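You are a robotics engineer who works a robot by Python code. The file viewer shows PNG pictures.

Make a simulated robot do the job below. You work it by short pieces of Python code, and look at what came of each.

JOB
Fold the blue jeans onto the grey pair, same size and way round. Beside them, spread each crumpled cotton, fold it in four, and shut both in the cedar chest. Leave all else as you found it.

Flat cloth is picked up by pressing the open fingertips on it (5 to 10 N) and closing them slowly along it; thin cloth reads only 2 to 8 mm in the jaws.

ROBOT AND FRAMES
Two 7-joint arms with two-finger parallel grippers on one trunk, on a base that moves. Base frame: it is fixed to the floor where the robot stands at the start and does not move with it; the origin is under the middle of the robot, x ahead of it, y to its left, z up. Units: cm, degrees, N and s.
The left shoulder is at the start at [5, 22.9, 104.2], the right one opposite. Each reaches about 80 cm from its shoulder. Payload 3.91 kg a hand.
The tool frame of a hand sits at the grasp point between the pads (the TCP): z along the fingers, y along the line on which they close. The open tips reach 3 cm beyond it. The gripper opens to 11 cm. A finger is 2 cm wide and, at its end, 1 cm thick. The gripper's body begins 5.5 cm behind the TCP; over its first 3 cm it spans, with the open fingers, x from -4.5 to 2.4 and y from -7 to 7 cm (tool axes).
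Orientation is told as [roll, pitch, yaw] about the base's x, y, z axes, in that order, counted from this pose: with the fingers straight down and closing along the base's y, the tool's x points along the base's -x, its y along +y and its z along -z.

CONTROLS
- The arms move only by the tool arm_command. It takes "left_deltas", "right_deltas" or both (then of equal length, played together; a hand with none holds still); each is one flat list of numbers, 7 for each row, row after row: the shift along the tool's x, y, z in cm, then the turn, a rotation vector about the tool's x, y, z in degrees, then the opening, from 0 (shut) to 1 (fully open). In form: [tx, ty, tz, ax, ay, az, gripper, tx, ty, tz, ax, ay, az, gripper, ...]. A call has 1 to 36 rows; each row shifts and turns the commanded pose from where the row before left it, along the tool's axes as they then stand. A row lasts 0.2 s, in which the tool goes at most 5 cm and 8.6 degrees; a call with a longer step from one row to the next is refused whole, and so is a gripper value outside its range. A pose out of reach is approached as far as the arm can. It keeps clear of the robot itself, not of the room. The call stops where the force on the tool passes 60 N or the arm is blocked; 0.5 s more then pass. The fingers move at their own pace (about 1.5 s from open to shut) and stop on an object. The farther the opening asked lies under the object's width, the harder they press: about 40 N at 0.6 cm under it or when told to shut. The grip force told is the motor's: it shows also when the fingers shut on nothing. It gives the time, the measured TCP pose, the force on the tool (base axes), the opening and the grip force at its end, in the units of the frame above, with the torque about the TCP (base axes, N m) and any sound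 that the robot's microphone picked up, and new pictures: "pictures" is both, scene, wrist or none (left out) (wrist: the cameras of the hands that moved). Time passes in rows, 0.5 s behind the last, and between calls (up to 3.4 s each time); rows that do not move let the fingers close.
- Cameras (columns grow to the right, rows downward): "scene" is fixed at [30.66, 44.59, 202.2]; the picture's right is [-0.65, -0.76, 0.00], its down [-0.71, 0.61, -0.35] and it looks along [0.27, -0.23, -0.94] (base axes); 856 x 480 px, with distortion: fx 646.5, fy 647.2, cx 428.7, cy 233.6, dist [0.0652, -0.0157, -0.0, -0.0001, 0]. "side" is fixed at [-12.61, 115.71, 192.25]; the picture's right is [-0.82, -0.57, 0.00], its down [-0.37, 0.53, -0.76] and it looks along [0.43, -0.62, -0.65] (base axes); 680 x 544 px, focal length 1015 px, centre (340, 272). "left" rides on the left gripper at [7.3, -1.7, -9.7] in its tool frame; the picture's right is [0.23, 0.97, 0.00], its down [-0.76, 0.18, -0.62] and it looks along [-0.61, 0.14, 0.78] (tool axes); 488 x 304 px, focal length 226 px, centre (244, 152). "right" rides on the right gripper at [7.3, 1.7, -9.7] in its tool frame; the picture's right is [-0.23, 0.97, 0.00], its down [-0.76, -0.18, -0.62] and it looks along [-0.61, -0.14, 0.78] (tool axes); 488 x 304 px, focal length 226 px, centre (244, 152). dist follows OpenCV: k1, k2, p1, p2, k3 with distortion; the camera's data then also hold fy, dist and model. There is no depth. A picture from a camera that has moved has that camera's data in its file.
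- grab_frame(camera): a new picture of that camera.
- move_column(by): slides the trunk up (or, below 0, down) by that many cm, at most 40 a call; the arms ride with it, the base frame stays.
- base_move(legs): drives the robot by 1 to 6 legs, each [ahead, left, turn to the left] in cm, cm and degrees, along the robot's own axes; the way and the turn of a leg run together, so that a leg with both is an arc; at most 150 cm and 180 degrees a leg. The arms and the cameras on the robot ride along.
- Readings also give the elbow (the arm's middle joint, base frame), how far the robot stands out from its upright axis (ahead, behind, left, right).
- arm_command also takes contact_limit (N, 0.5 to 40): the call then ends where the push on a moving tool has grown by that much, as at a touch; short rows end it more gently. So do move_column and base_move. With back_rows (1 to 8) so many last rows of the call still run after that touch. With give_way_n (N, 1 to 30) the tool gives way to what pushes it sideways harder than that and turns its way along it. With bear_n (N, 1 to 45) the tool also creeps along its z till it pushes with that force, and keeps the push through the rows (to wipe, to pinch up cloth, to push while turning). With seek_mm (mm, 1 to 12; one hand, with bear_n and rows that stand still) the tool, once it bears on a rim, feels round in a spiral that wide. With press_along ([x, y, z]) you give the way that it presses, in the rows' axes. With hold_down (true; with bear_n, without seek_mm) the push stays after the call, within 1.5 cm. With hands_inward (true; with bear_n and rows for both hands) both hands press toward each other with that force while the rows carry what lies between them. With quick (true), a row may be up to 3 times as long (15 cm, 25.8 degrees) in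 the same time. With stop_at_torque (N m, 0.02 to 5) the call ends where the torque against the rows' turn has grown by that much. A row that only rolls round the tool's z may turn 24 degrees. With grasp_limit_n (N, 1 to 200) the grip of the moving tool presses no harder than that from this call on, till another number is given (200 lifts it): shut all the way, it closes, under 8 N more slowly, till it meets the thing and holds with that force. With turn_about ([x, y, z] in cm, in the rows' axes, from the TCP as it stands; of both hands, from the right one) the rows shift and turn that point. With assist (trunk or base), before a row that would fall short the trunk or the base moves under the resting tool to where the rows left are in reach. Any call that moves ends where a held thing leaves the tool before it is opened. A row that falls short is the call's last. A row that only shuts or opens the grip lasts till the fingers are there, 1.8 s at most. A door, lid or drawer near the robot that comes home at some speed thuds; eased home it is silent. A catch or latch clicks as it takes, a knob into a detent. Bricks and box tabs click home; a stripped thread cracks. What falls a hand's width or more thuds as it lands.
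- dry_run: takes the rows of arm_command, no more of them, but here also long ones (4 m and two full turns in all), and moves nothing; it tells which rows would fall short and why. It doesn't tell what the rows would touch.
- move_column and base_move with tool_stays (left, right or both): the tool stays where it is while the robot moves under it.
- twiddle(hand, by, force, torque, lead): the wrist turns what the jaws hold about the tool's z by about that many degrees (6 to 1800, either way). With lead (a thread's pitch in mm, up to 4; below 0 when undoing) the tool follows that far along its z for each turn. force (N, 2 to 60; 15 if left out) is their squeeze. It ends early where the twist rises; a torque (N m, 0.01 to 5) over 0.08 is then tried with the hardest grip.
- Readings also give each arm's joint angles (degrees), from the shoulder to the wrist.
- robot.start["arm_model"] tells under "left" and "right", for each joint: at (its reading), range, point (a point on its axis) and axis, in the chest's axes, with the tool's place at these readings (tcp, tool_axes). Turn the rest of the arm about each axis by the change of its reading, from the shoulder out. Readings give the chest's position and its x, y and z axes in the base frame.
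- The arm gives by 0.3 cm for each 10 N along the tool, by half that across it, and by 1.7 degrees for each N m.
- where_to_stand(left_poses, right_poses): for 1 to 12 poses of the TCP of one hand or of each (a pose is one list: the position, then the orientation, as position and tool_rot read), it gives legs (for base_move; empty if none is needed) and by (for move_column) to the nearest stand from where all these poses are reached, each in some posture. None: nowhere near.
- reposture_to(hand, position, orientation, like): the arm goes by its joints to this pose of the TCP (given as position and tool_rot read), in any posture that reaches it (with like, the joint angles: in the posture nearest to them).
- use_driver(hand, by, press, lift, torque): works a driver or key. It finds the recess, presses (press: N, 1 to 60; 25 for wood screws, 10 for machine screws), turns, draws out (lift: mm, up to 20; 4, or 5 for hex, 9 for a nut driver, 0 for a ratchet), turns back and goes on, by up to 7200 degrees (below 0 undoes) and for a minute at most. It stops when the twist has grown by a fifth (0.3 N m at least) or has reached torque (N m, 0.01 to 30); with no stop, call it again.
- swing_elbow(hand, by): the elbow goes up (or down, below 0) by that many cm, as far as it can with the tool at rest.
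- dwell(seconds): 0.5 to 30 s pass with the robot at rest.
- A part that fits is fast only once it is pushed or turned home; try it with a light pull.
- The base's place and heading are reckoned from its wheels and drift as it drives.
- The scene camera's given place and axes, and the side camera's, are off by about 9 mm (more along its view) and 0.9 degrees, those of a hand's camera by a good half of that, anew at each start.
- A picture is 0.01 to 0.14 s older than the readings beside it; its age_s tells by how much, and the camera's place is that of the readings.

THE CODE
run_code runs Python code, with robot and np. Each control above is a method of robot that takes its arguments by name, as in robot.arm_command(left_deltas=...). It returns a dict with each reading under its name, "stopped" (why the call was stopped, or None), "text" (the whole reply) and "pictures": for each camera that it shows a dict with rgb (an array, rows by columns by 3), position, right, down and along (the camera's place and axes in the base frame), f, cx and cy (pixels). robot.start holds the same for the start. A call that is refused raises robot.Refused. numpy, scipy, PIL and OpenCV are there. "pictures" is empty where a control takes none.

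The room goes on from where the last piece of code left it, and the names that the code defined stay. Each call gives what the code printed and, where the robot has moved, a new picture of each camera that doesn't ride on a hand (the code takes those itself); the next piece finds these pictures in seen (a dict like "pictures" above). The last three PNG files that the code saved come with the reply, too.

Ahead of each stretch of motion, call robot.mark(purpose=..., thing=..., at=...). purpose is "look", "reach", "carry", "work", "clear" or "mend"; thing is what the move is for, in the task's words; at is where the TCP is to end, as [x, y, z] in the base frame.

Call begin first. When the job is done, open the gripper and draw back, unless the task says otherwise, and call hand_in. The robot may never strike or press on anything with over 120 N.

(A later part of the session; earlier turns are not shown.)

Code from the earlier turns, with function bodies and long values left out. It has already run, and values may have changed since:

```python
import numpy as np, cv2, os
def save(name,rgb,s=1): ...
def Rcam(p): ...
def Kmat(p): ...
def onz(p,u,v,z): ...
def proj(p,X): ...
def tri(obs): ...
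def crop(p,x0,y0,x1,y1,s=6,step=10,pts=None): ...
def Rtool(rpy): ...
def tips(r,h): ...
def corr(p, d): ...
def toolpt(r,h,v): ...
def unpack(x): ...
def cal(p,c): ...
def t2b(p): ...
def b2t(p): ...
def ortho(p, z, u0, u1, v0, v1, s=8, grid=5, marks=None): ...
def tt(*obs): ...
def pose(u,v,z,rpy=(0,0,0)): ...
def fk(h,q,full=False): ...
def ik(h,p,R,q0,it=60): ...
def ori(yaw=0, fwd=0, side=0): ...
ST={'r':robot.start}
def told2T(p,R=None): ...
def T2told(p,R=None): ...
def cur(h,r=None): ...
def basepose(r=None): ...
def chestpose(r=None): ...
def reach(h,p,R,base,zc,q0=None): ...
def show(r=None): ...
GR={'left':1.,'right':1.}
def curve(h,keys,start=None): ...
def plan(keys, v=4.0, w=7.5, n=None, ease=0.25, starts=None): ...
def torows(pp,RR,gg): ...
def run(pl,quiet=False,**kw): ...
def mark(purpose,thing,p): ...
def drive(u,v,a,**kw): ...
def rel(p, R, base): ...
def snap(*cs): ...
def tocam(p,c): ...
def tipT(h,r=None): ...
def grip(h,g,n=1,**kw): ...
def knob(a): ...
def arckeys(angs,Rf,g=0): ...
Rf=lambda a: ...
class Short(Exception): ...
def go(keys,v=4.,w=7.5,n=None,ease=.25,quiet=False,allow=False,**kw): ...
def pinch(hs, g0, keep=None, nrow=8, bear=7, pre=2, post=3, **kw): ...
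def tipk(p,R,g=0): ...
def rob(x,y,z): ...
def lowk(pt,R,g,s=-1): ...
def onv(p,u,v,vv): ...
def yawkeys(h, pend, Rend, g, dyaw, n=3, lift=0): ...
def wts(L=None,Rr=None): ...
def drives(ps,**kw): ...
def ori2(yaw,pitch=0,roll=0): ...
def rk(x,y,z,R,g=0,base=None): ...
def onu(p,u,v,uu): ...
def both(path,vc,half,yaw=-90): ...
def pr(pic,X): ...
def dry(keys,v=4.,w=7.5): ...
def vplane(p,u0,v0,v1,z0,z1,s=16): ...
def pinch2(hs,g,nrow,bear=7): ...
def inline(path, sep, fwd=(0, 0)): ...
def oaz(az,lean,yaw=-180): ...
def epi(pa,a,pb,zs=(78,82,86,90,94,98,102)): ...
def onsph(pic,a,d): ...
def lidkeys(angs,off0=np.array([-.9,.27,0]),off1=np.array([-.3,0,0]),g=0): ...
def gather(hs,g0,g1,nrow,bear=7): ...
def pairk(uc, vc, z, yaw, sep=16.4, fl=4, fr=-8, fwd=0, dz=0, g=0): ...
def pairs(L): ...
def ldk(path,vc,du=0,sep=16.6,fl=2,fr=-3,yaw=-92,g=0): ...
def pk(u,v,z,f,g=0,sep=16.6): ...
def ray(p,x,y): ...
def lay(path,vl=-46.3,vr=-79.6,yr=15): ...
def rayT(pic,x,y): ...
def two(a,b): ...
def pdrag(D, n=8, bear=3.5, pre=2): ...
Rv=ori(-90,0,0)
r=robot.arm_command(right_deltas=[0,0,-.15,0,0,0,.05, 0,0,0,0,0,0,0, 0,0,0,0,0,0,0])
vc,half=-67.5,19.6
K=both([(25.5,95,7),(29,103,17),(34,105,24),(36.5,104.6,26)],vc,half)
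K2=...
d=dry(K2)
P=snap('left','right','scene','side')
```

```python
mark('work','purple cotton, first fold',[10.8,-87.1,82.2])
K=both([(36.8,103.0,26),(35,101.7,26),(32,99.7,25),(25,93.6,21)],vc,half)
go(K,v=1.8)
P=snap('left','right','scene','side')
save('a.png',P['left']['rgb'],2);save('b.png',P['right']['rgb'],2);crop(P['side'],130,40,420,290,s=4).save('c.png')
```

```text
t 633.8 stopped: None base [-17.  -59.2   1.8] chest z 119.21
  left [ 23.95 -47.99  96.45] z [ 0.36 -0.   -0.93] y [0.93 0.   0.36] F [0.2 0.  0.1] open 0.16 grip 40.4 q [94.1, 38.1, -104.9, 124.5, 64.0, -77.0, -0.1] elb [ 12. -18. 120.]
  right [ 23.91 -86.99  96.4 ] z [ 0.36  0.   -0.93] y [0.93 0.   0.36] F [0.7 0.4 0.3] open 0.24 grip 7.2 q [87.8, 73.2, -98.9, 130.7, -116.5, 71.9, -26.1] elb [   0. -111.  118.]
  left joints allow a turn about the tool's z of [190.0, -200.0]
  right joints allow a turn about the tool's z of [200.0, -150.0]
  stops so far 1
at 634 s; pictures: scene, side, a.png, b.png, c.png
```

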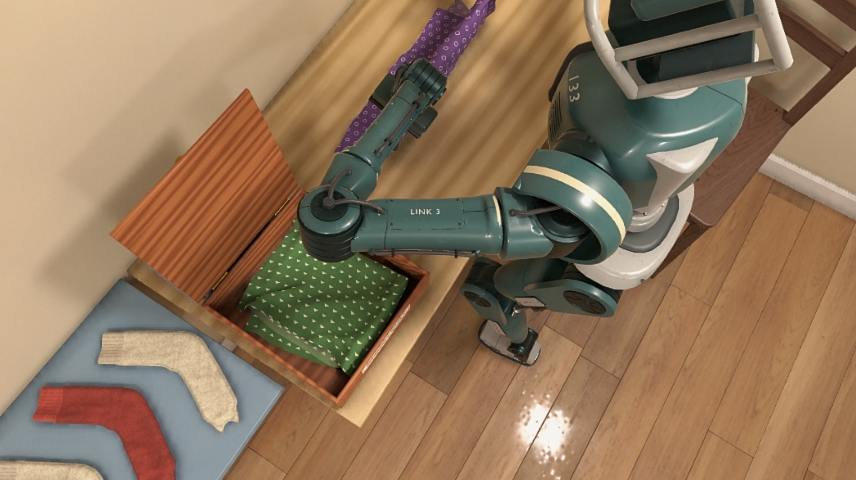

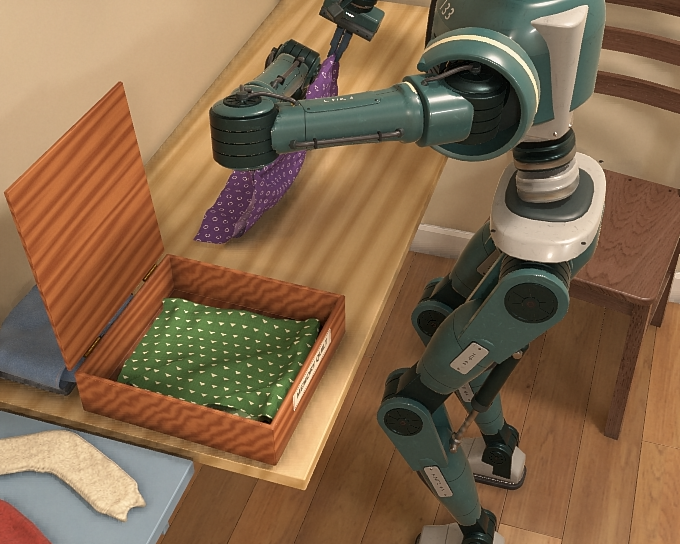

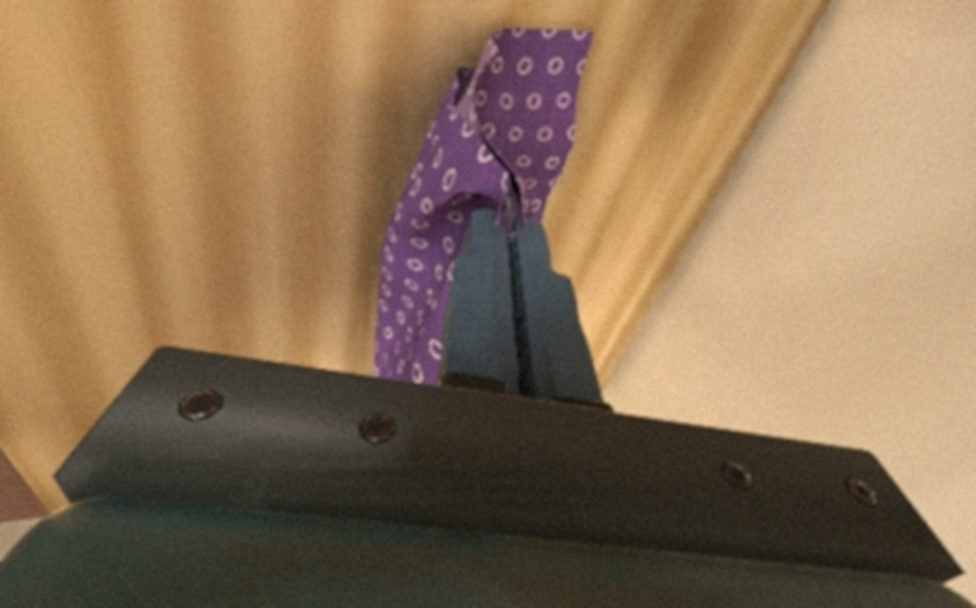

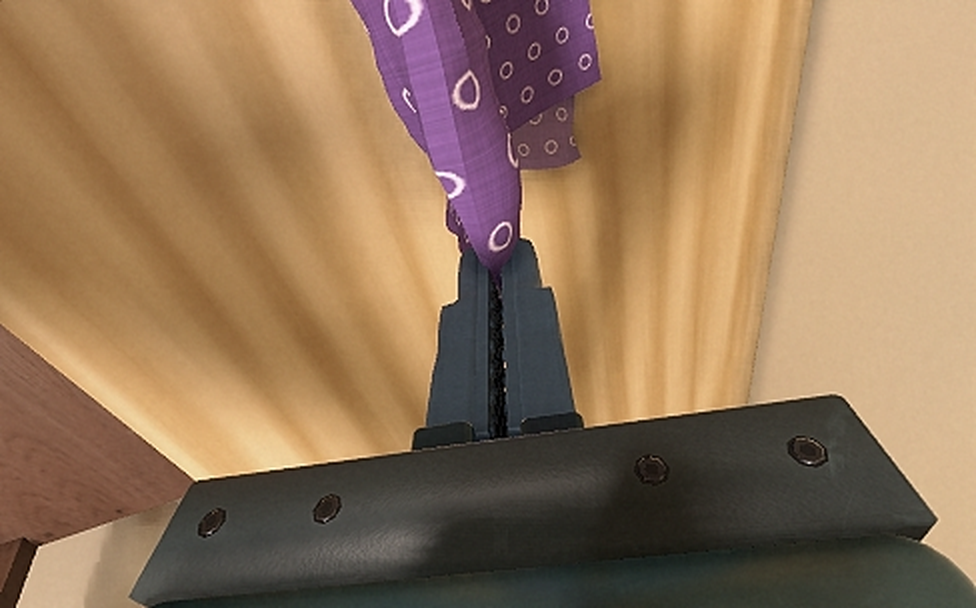

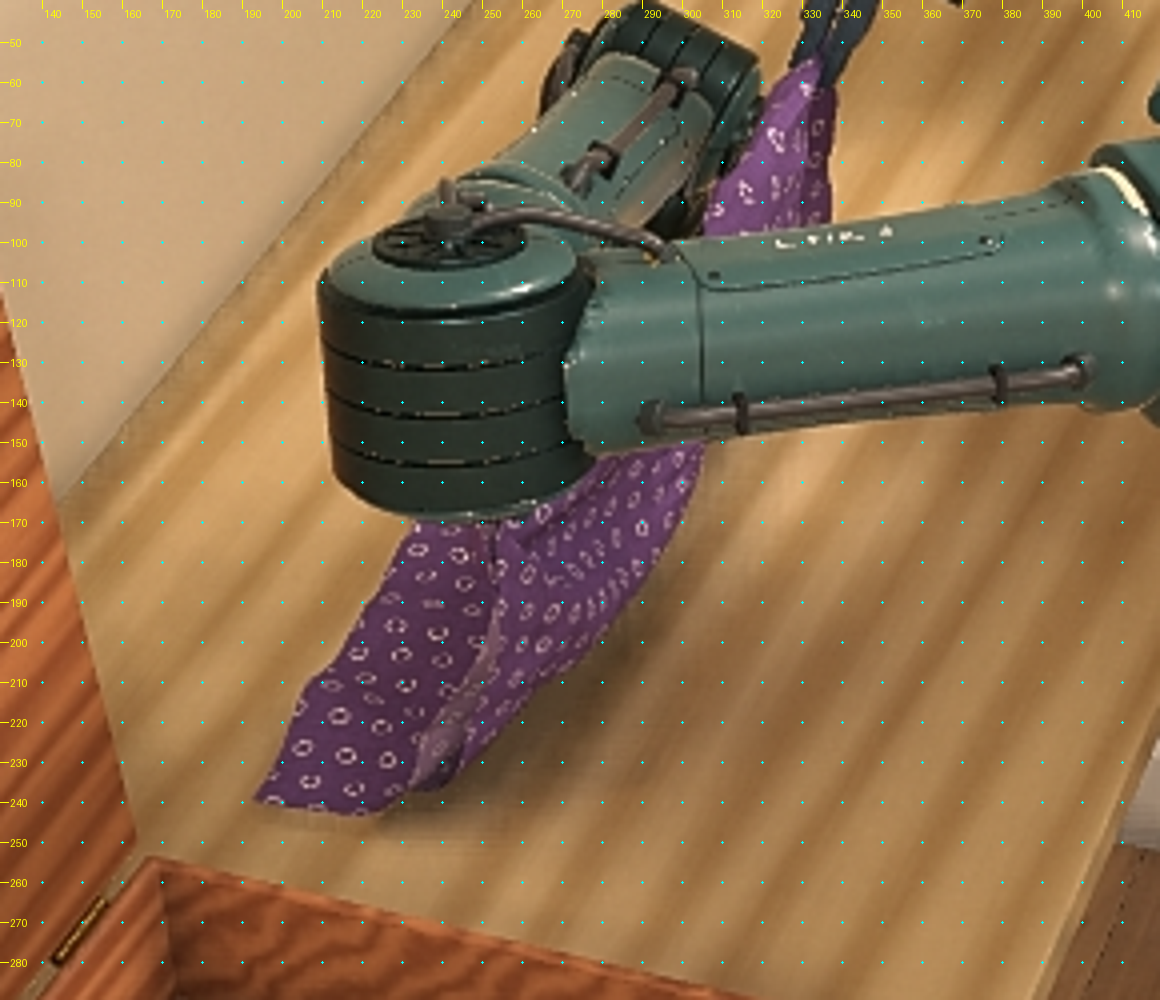

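```python
ortho(P['right'],78,18,44,-96,-72,s=26).save('a.png')
ortho(P['left'],78,18,44,-62,-38,s=26).save('b.png')
ortho(P['scene'],78,15,45,-100,-38,s=16).save('c.png')
```

```text
at 634 s; pictures: a.png, b.png, c.png
```

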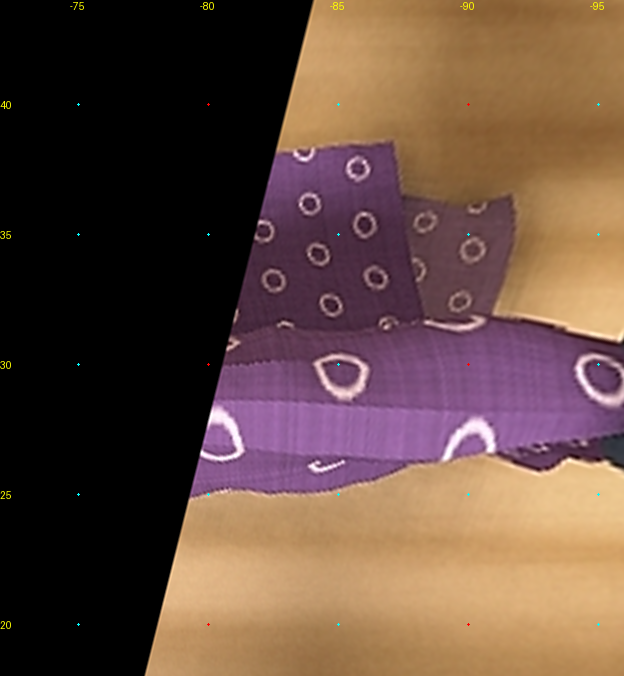

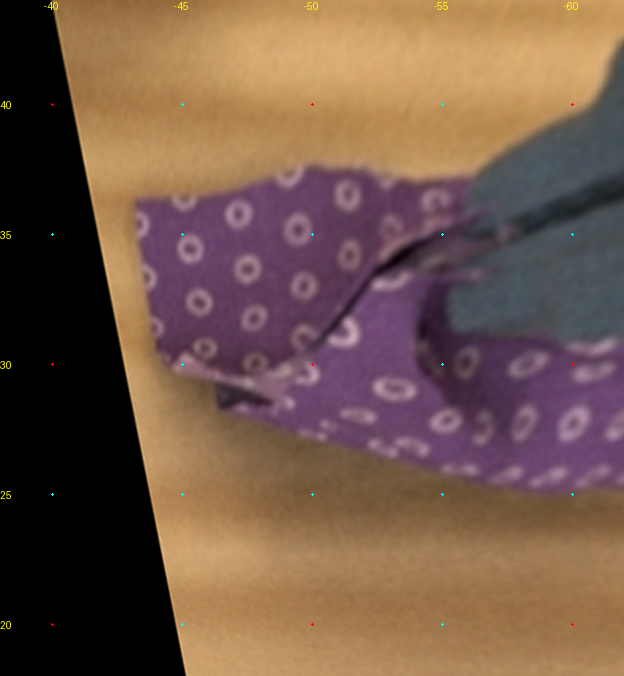

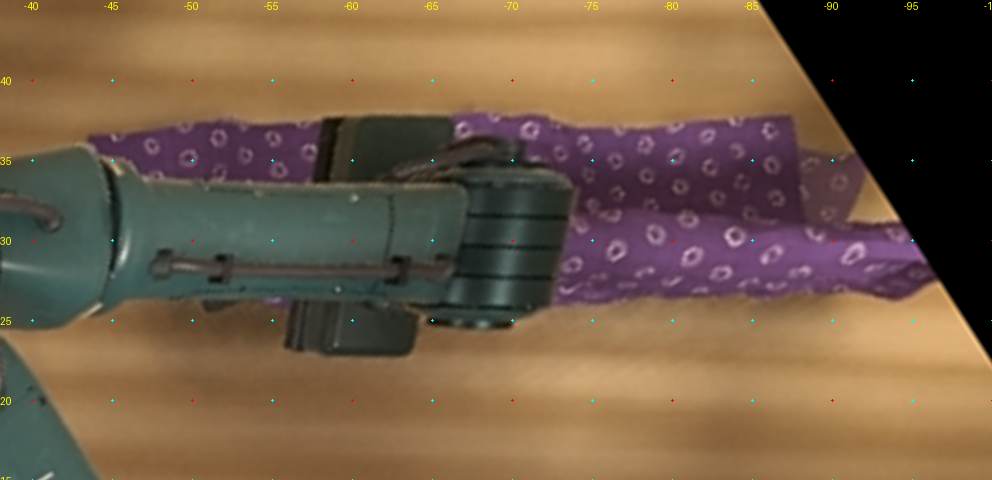

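```python
K=both([(19,87.5,17),(13.8,81.8,12),(11.6,79.3,10)],vc,half)
go(K,v=2)
P=snap('left','right','scene','side')
ortho(P['right'],78,6,44,-96,-74,s=22).save('a.png')
ortho(P['left'],78,6,44,-60,-38,s=22).save('b.png')
ortho(P['side'],78,0,48,-100,-35,s=14).save('c.png')
```

```text
t 637.1 stopped: None base [-17.  -59.2   1.8] chest z 119.25
  left [ 11.03 -47.86  82.27] z [ 0.17 -0.   -0.99] y [ 0.99 -0.    0.17] F [-0.2 -0.4  1.4] open 0.16 grip 40.6 q [74.5, 35.8, -117.9, 130.3, 44.8, -74.0, 14.7] elb [ 12. -19. 111.]
  right [ 11.05 -87.12  82.3 ] z [ 0.17 -0.   -0.98] y [ 0.98 -0.    0.17] F [0.6 0.7 0.6] open 0.24 grip 7.0 q [68.2, 74.9, -114.1, 135.8, -140.1, 62.4, -12.1] elb [  -2. -111.  115.]
  left joints allow a turn about the tool's z of [210.0, -230.0]
  right joints allow a turn about the tool's z of [190.0, -170.0]
  stops so far 1
at 637 s; pictures: scene, side, a.png, b.png, c.png
```

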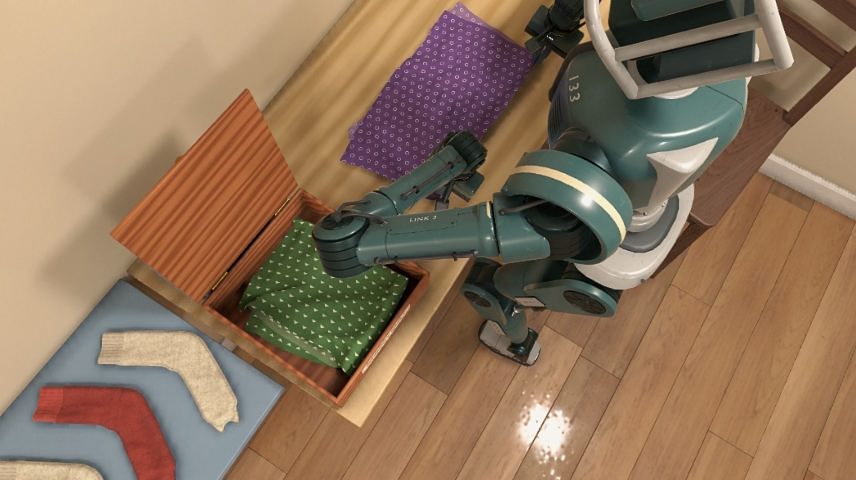

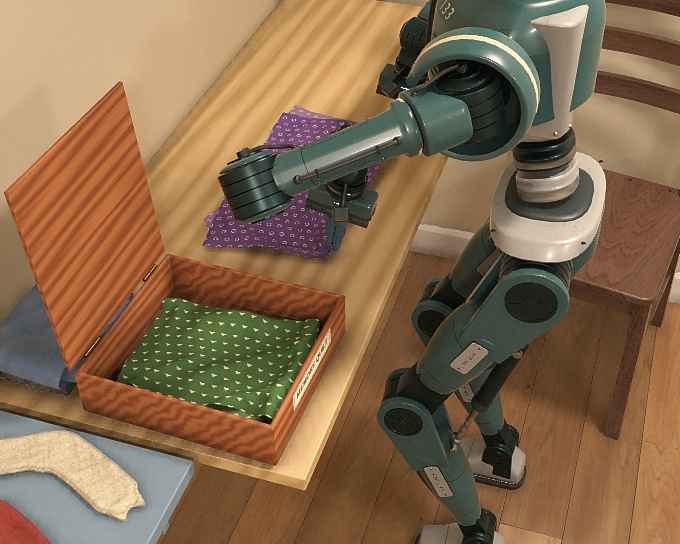

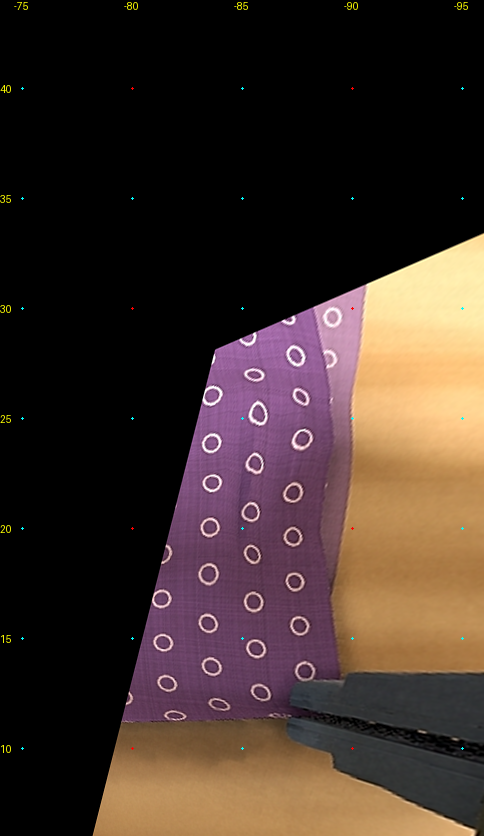

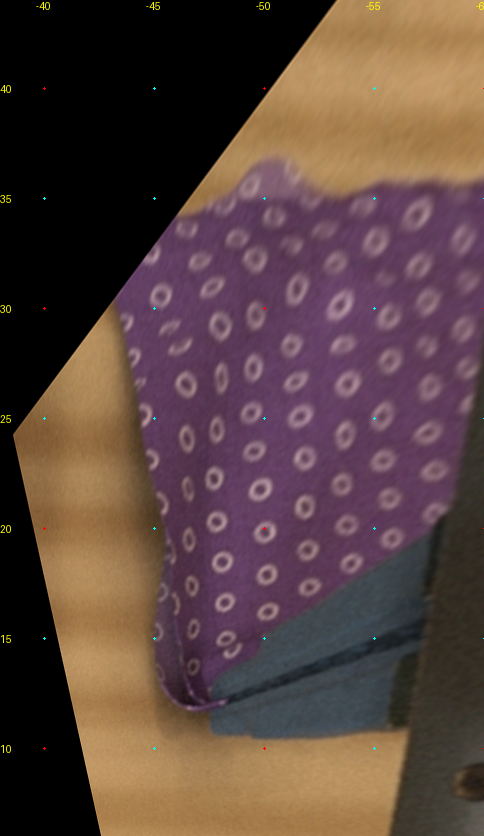

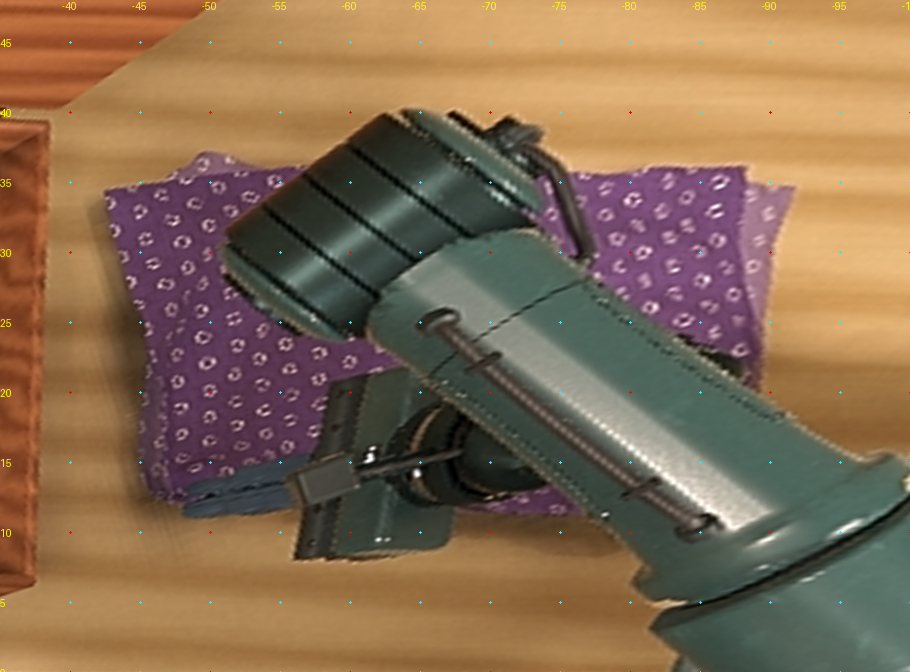

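```python
mark('clear','purple cotton',[12,-87,87])
grip(['left','right'],.34,1)
Rl=ori(-60,0,0);Rr=ori(-90,0,0)
K={'left':[tipk([11,-47.9,83.5],ori(-90,10),.34),tipk([20,-47,87],ori(-78,5),.32),tipk([31,-46,86.5],Rl,.3)],
   'right':[tipk([11,-87.1,83.5],ori(-90,10),.34),tipk([21,-86.6,87],ori(-90,5),.32),tipk([32.5,-86,86.5],Rr,.3)]}
dry(K)
mark('mend','purple cotton, top layer corners',[32.5,-86,89.5])
go(K,v=4)
P=snap('left','right','scene','side')
ortho(P['right'],78.2,8,44,-96,-76,s=24).save('a.png')
ortho(P['left'],78,8,44,-60,-36,s=24).save('b.png')
ortho(P['scene'],78,0,48,-100,-35,s=14).save('c.png')
```

```text
t 638.0 stopped: None base [-17.  -59.2   1.8] chest z 119.25
  left [ 11.03 -47.86  82.27] z [ 0.17 -0.   -0.99] y [ 0.99 -0.    0.17] F [0.1 0.2 0.4] open 3.76 grip 0.1 q [74.5, 35.8, -117.9, 130.3, 44.8, -74.0, 14.7] elb [ 12. -19. 111.]
  right [ 11.02 -87.11  82.3 ] z [ 0.17 -0.   -0.98] y [ 0.98 -0.    0.17] F [0.9 0.6 0.4] open 3.74 grip 0.1 q [68.2, 74.9, -114.1, 135.8, -140.1, 62.4, -12.1] elb [  -2. -111.  115.]
  left_mean force [0.0, 0.09, 0.67]
  right_mean force [0.64, 0.73, 0.39]
  left joints allow a turn about the tool's z of [210.0, -230.0]
  right joints allow a turn about the tool's z of [190.0, -170.0]
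  stops so far 1
9 every row is in reach
t 640.3 stopped: None base [-17.  -59.2   1.8] chest z 119.45
  left [ 31.06 -45.99  89.56] z [-0. -0. -1.] y [ 0.87  0.5  -0.  ] F [0.2 0.3 0.5] open 3.48 grip 0.1 q [83.1, 31.3, -100.1, 90.2, 84.2, -76.4, -1.4] elb [ 14. -21. 116.]
  right [ 32.58 -86.03  89.5 ] z [ 0. -0. -1.] y [1. 0. 0.] F [0.5 0.6 0.3] open 3.44 grip 0.1 q [83.5, 50.1, -100.6, 92.0, -95.0, 74.6, -45.4] elb [  10. -104.  117.]
  left joints allow a turn about the tool's z of [170.0, -170.0]
  right joints allow a turn about the tool's z of [220.0, -120.0]
  stops so far 1
at 640 s; pictures: scene, side, a.png, b.png, c.png
```

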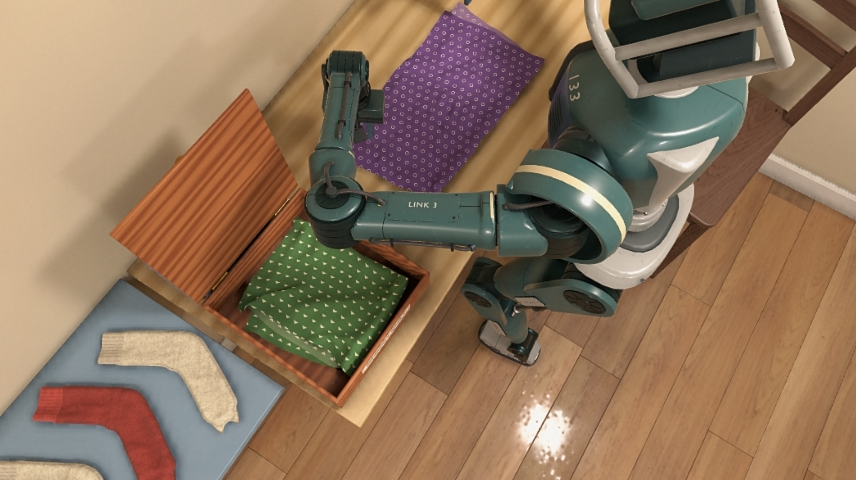

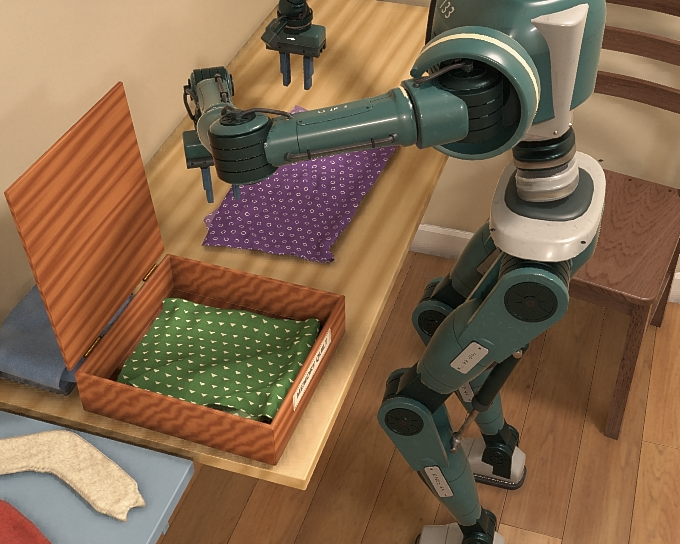

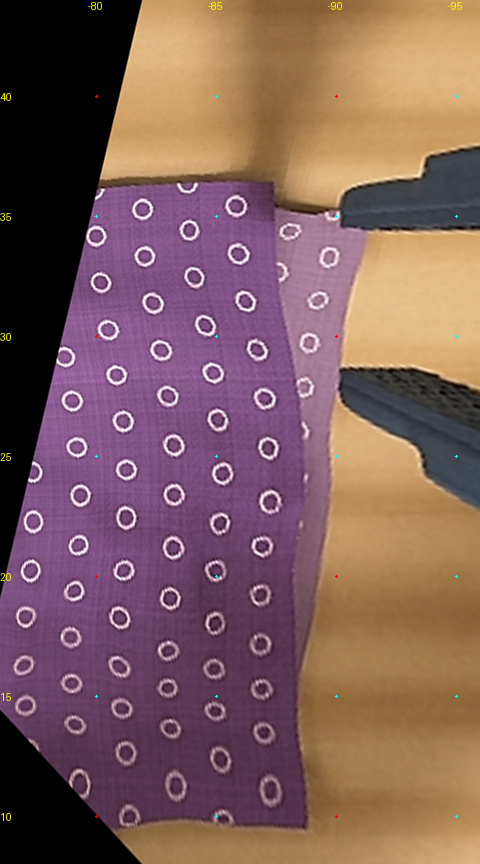

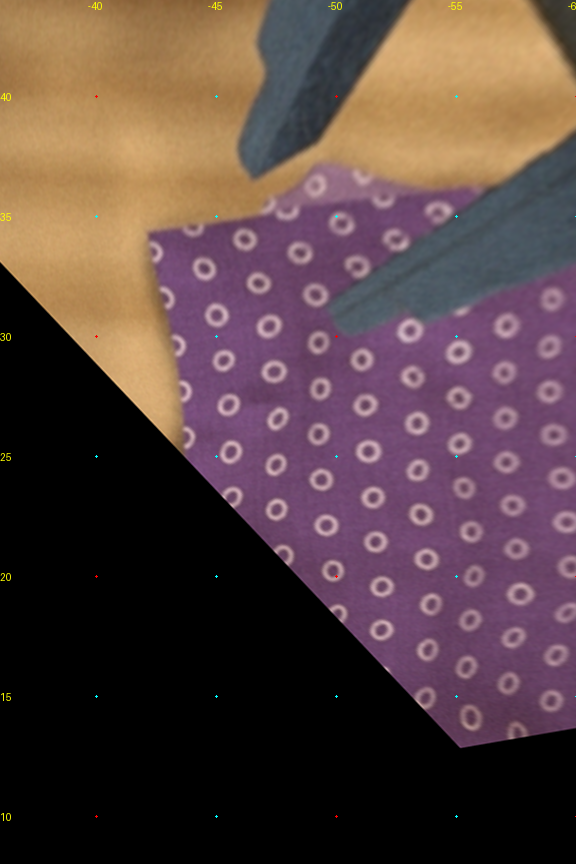

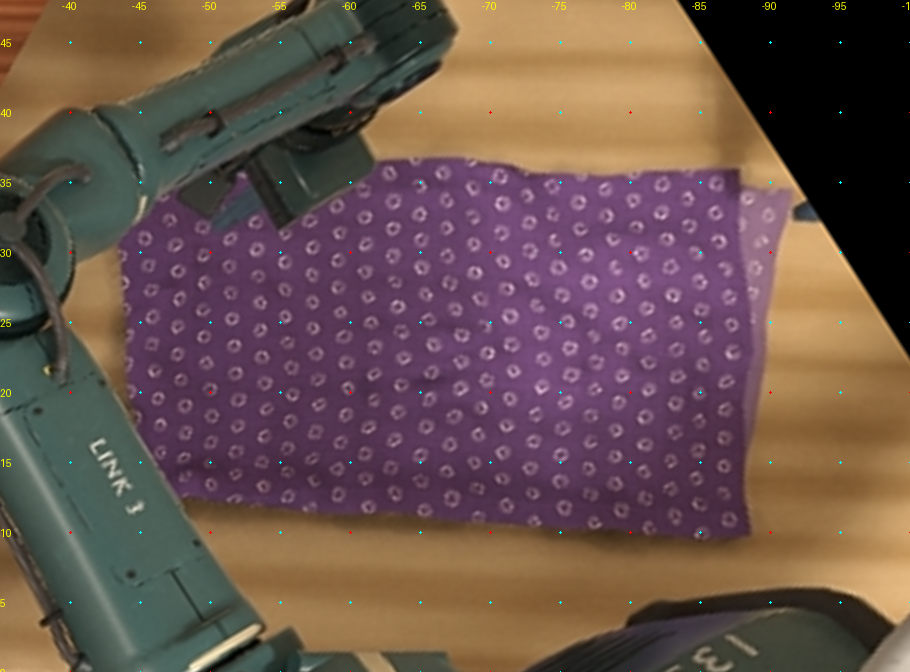

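```python
Rl=ori(-80,0,0)
K={'left':[tipk([31,-44.5,81.5],Rl,.4),tipk([31,-44.5,78.3],Rl,.4)],'right':[tipk([33,-85.7,82],Rr,.31),tipk([33,-85.7,78.85],Rr,.31)]}
go(K,v=3)
rows=lambda g0,g1,n:[float(x) for x in np.ravel([[0,0,0,0,0,0,g0]]*2+[[0,0,0,0,0,0,g0+(g1-g0)*(i+1)/n] for i in range(n)])]
r=robot.arm_command(left_deltas=rows(.4,.11,7),right_deltas=rows(.31,.11,7),bear_n=6.5);ST['r']=r;GR['left']=GR['right']=.11;show()
P=snap('left','right')
save('a.png',P['left']['rgb'],2);save('b.png',P['right']['rgb'],2)
```

```text
t 641.8 stopped: None base [-17.  -59.2   1.8] chest z 119.23
  left [ 30.92 -44.46  81.27] z [ 0.  0. -1.] y [0.99 0.17 0.  ] F [0.3 0.1 0.5] open 4.22 grip 0.1 q [76.6, 29.8, -105.4, 84.1, 79.8, -67.2, -24.0] elb [ 14. -22. 112.]
  right [ 32.95 -85.68  81.78] z [ 0. -0. -1.] y [ 1. -0.  0.] F [0.4 0.5 0.6] open 3.44 grip 0.1 q [75.6, 45.5, -102.5, 84.4, -98.7, 66.4, -46.5] elb [  11. -102.  113.]
  left joints allow a turn about the tool's z of [150.0, -200.0]
  right joints allow a turn about the tool's z of [220.0, -120.0]
  stops so far 1
t 644.5 stopped: None base [-17.  -59.2   1.8] chest z 119.22
  left [ 30.97 -44.51  80.92] z [ 0. -0. -1.] y [0.98 0.17 0.  ] F [-2.2  0.1  8.5] open 1.16 grip 0.7 q [76.0, 29.6, -105.2, 83.2, 79.7, -66.8, -24.3] elb [ 14. -22. 112.]
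  right [ 32.91 -85.68  81.34] z [ 0.  0. -1.] y [ 1. -0.  0.] F [-0.9  0.6  5.8] open 1.08 grip 1.3 q [74.9, 45.2, -102.5, 83.6, -98.7, 65.8, -46.9] elb [  11. -102.  113.]
  left_mean force [-0.92, 0.01, 5.47]
  right_mean force [-0.34, -0.08, 5.36]
  left joints allow a turn about the tool's z of [140.0, -200.0]
  right joints allow a turn about the tool's z of [220.0, -120.0]
  stops so far 1
at 645 s; pictures: scene, side, a.png, b.png
```

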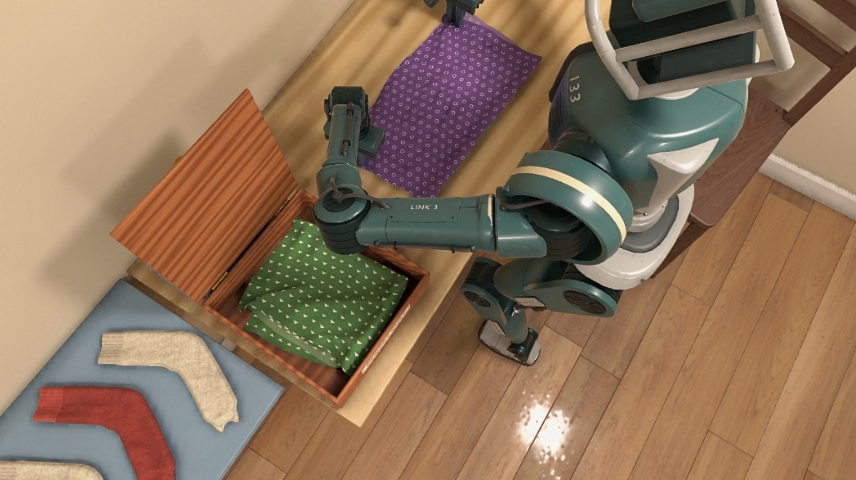

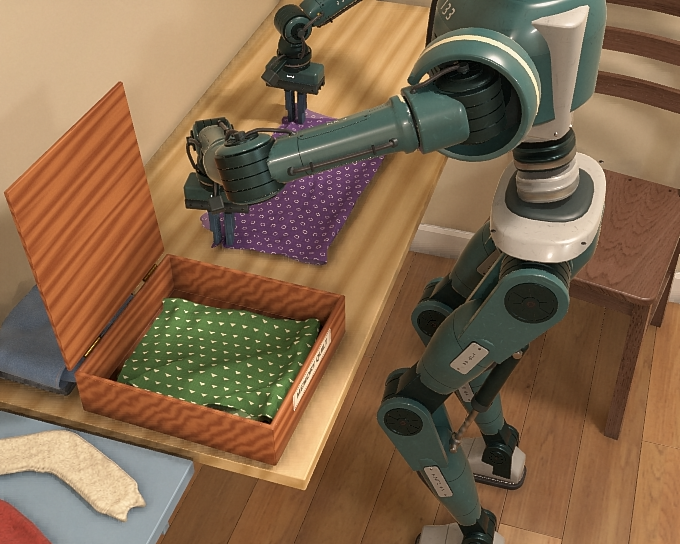

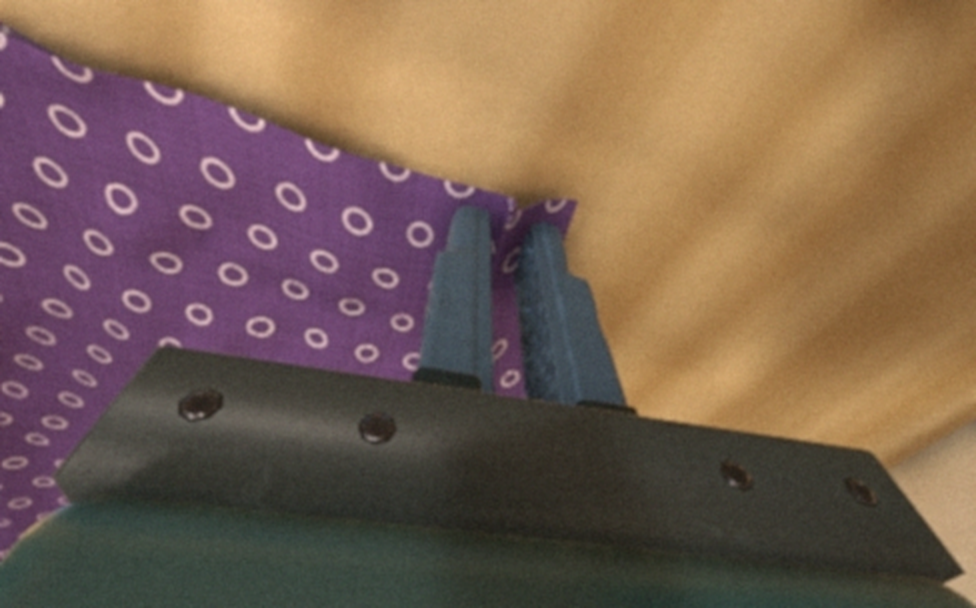

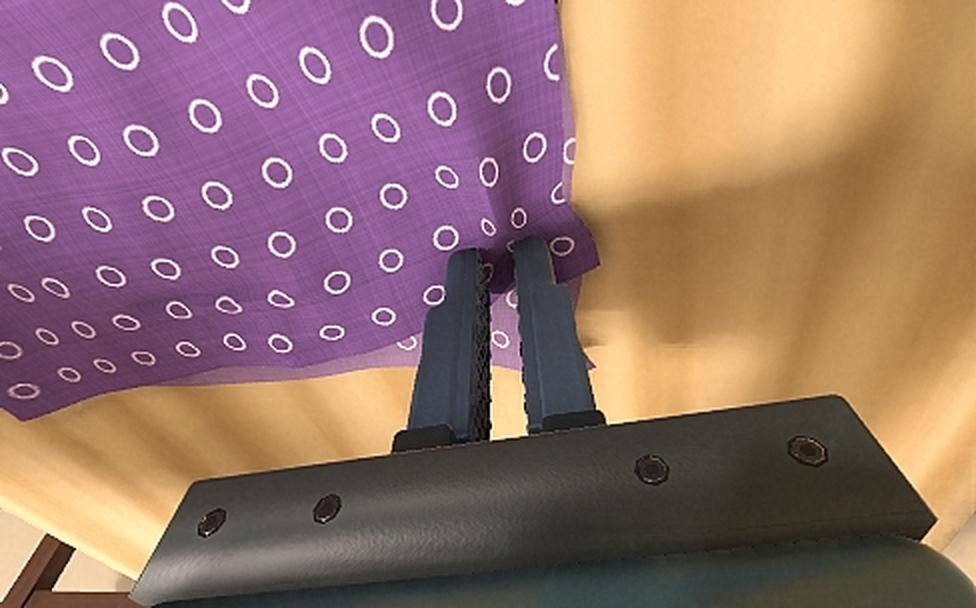

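```python
r=robot.arm_command(left_deltas=[0,0,-.15,0,0,0,0]+[0,0,0,0,0,0,0]*2,right_deltas=[0,0,0,0,0,0,0]*3);ST['r']=r;GR['left']=GR['right']=0;show()
P=snap('left','right')
save('a.png',P['left']['rgb'],2);save('b.png',P['right']['rgb'],2)
```

```text
t 645.2 stopped: None base [-17.  -59.2   1.8] chest z 119.22
  left [ 31.06 -44.49  80.96] z [ 0.01  0.01 -1.  ] y [0.98 0.17 0.01] F [ 0.8 -0.4  4. ] open 0.24 grip 5.0 q [76.1, 29.5, -105.3, 83.4, 79.2, -67.0, -23.8] elb [ 14. -22. 112.]
  right [ 32.92 -85.68  81.33] z [ 0.  0. -1.] y [ 1. -0.  0.] F [-0.8  0.   6.6] open 0.28 grip 4.3 q [74.9, 45.2, -102.5, 83.6, -98.7, 65.9, -47.0] elb [  11. -102.  113.]
  left_mean force [0.79, -0.1, 4.0]
  right_mean force [-0.81, -0.17, 6.8]
  left joints allow a turn about the tool's z of [140.0, -200.0]
  right joints allow a turn about the tool's z of [220.0, -120.0]
  stops so far 1
at 645 s; pictures: scene, side, a.png, b.png
```

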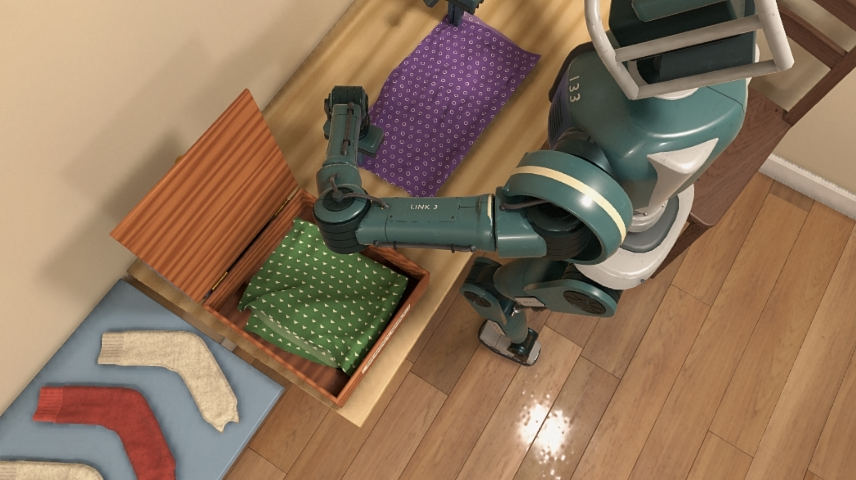

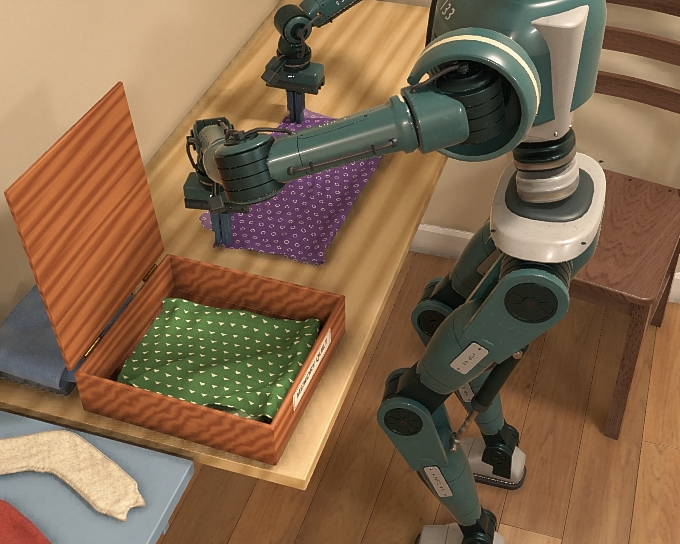

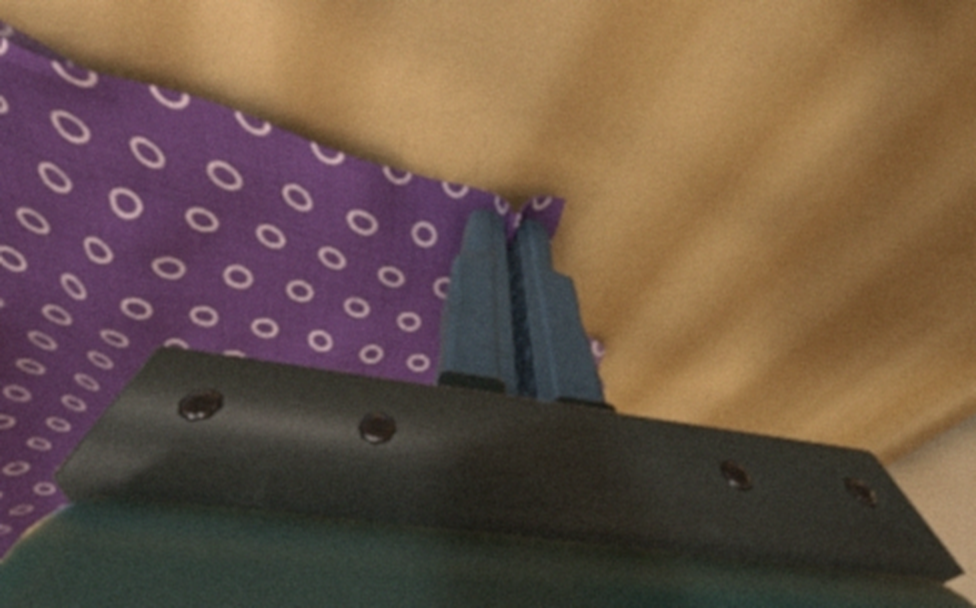

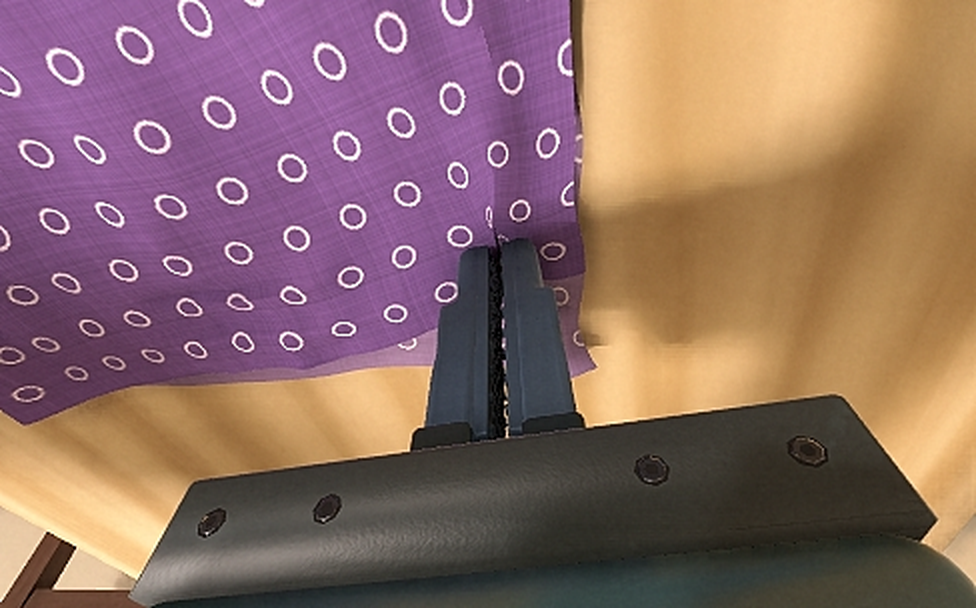

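```python
mark('work','purple cotton, square the top layer',[28,-88.5,93])
K={'left':[tipk([30.5,-44.8,82],Rl),tipk([27.5,-47.2,89],ori(-85,-3))],'right':[tipk([32.2,-86,82.4],Rr),tipk([28,-88.3,90],ori(-90,-3))]}
go(K,v=2.2)
P=snap('left','right','scene','side')
save('a.png',P['left']['rgb'],2);save('b.png',P['right']['rgb'],2)
ortho(P['scene'],78,0,48,-100,-35,s=14).save('c.png')
```

```text
t 647.2 stopped: None base [-17.  -59.2   1.8] chest z 119.3
  left [ 27.69 -47.11  91.8 ] z [-0.06 -0.   -1.  ] y [ 0.99  0.09 -0.06] F [0.4 0.2 0.3] open 0.24 grip 4.6 q [86.4, 32.3, -100.6, 97.2, 88.4, -79.2, -21.6] elb [ 14. -20. 117.]
  right [ 28.14 -88.32  92.79] z [-0.05  0.   -1.  ] y [ 1.    0.   -0.05] F [0.5 0.5 0.2] open 0.16 grip 40.2 q [85.9, 58.9, -98.3, 102.1, -92.4, 80.9, -45.1] elb [   7. -107.  118.]
  left joints allow a turn about the tool's z of [150.0, -190.0]
  right joints allow a turn about the tool's z of [210.0, -120.0]
  stops so far 1
at 648 s; pictures: scene, side, a.png, b.png, c.png
```

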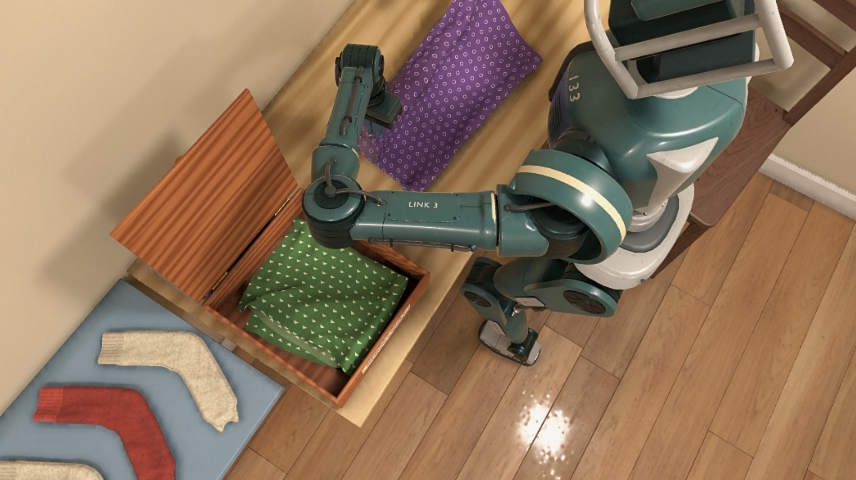

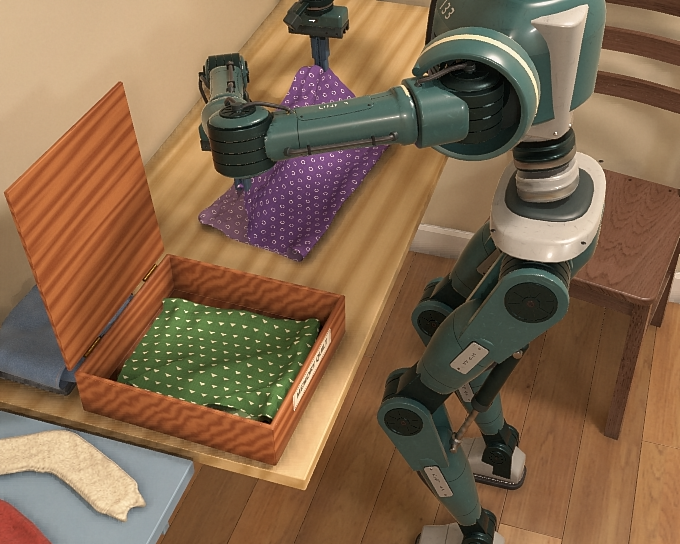

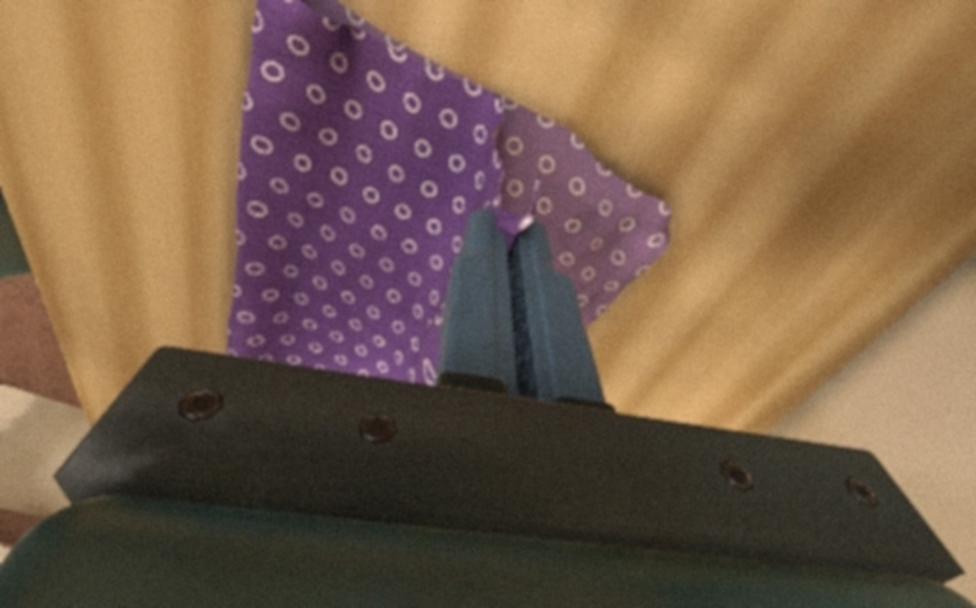

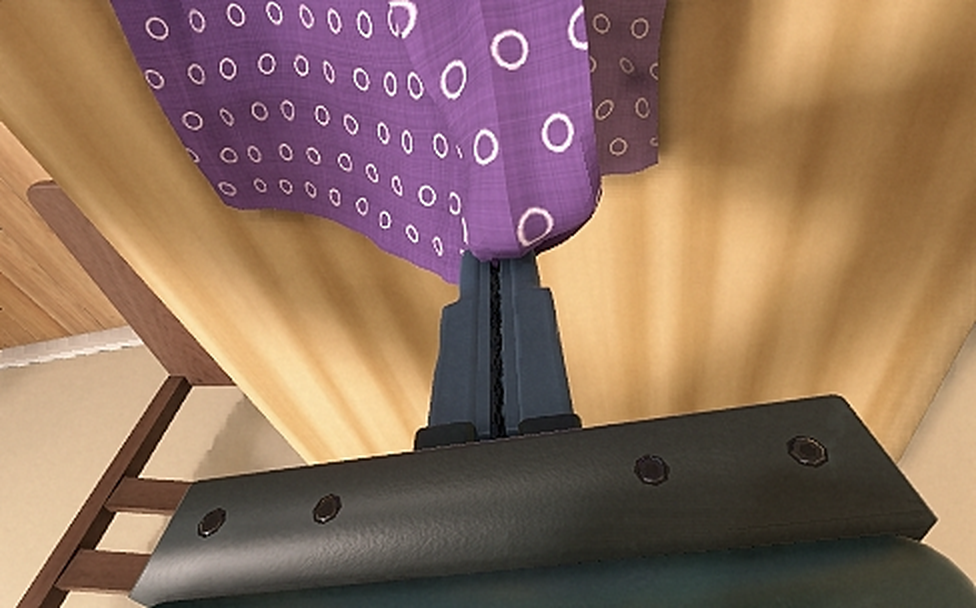

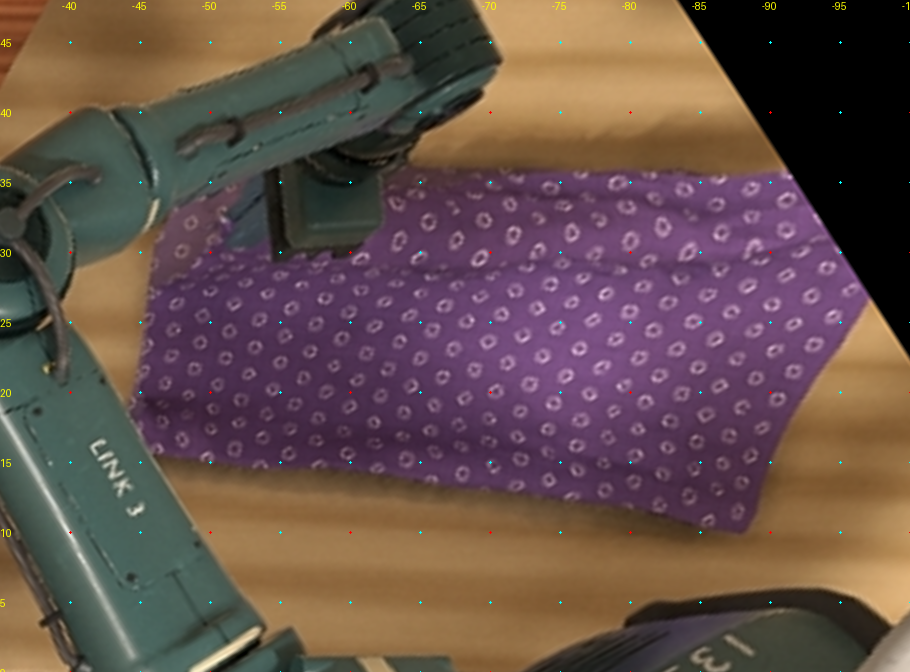

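```python
ortho(P['right'],77.9,6,44,-96,-76,s=22).save('a.png')
ortho(P['left'],77.9,10,44,-60,-38,s=26).save('b.png')
ortho(P['side'],77.9,8,44,-62,-38,s=24).save('c.png')
```

```text
at 648 s; pictures: a.png, b.png, c.png
```

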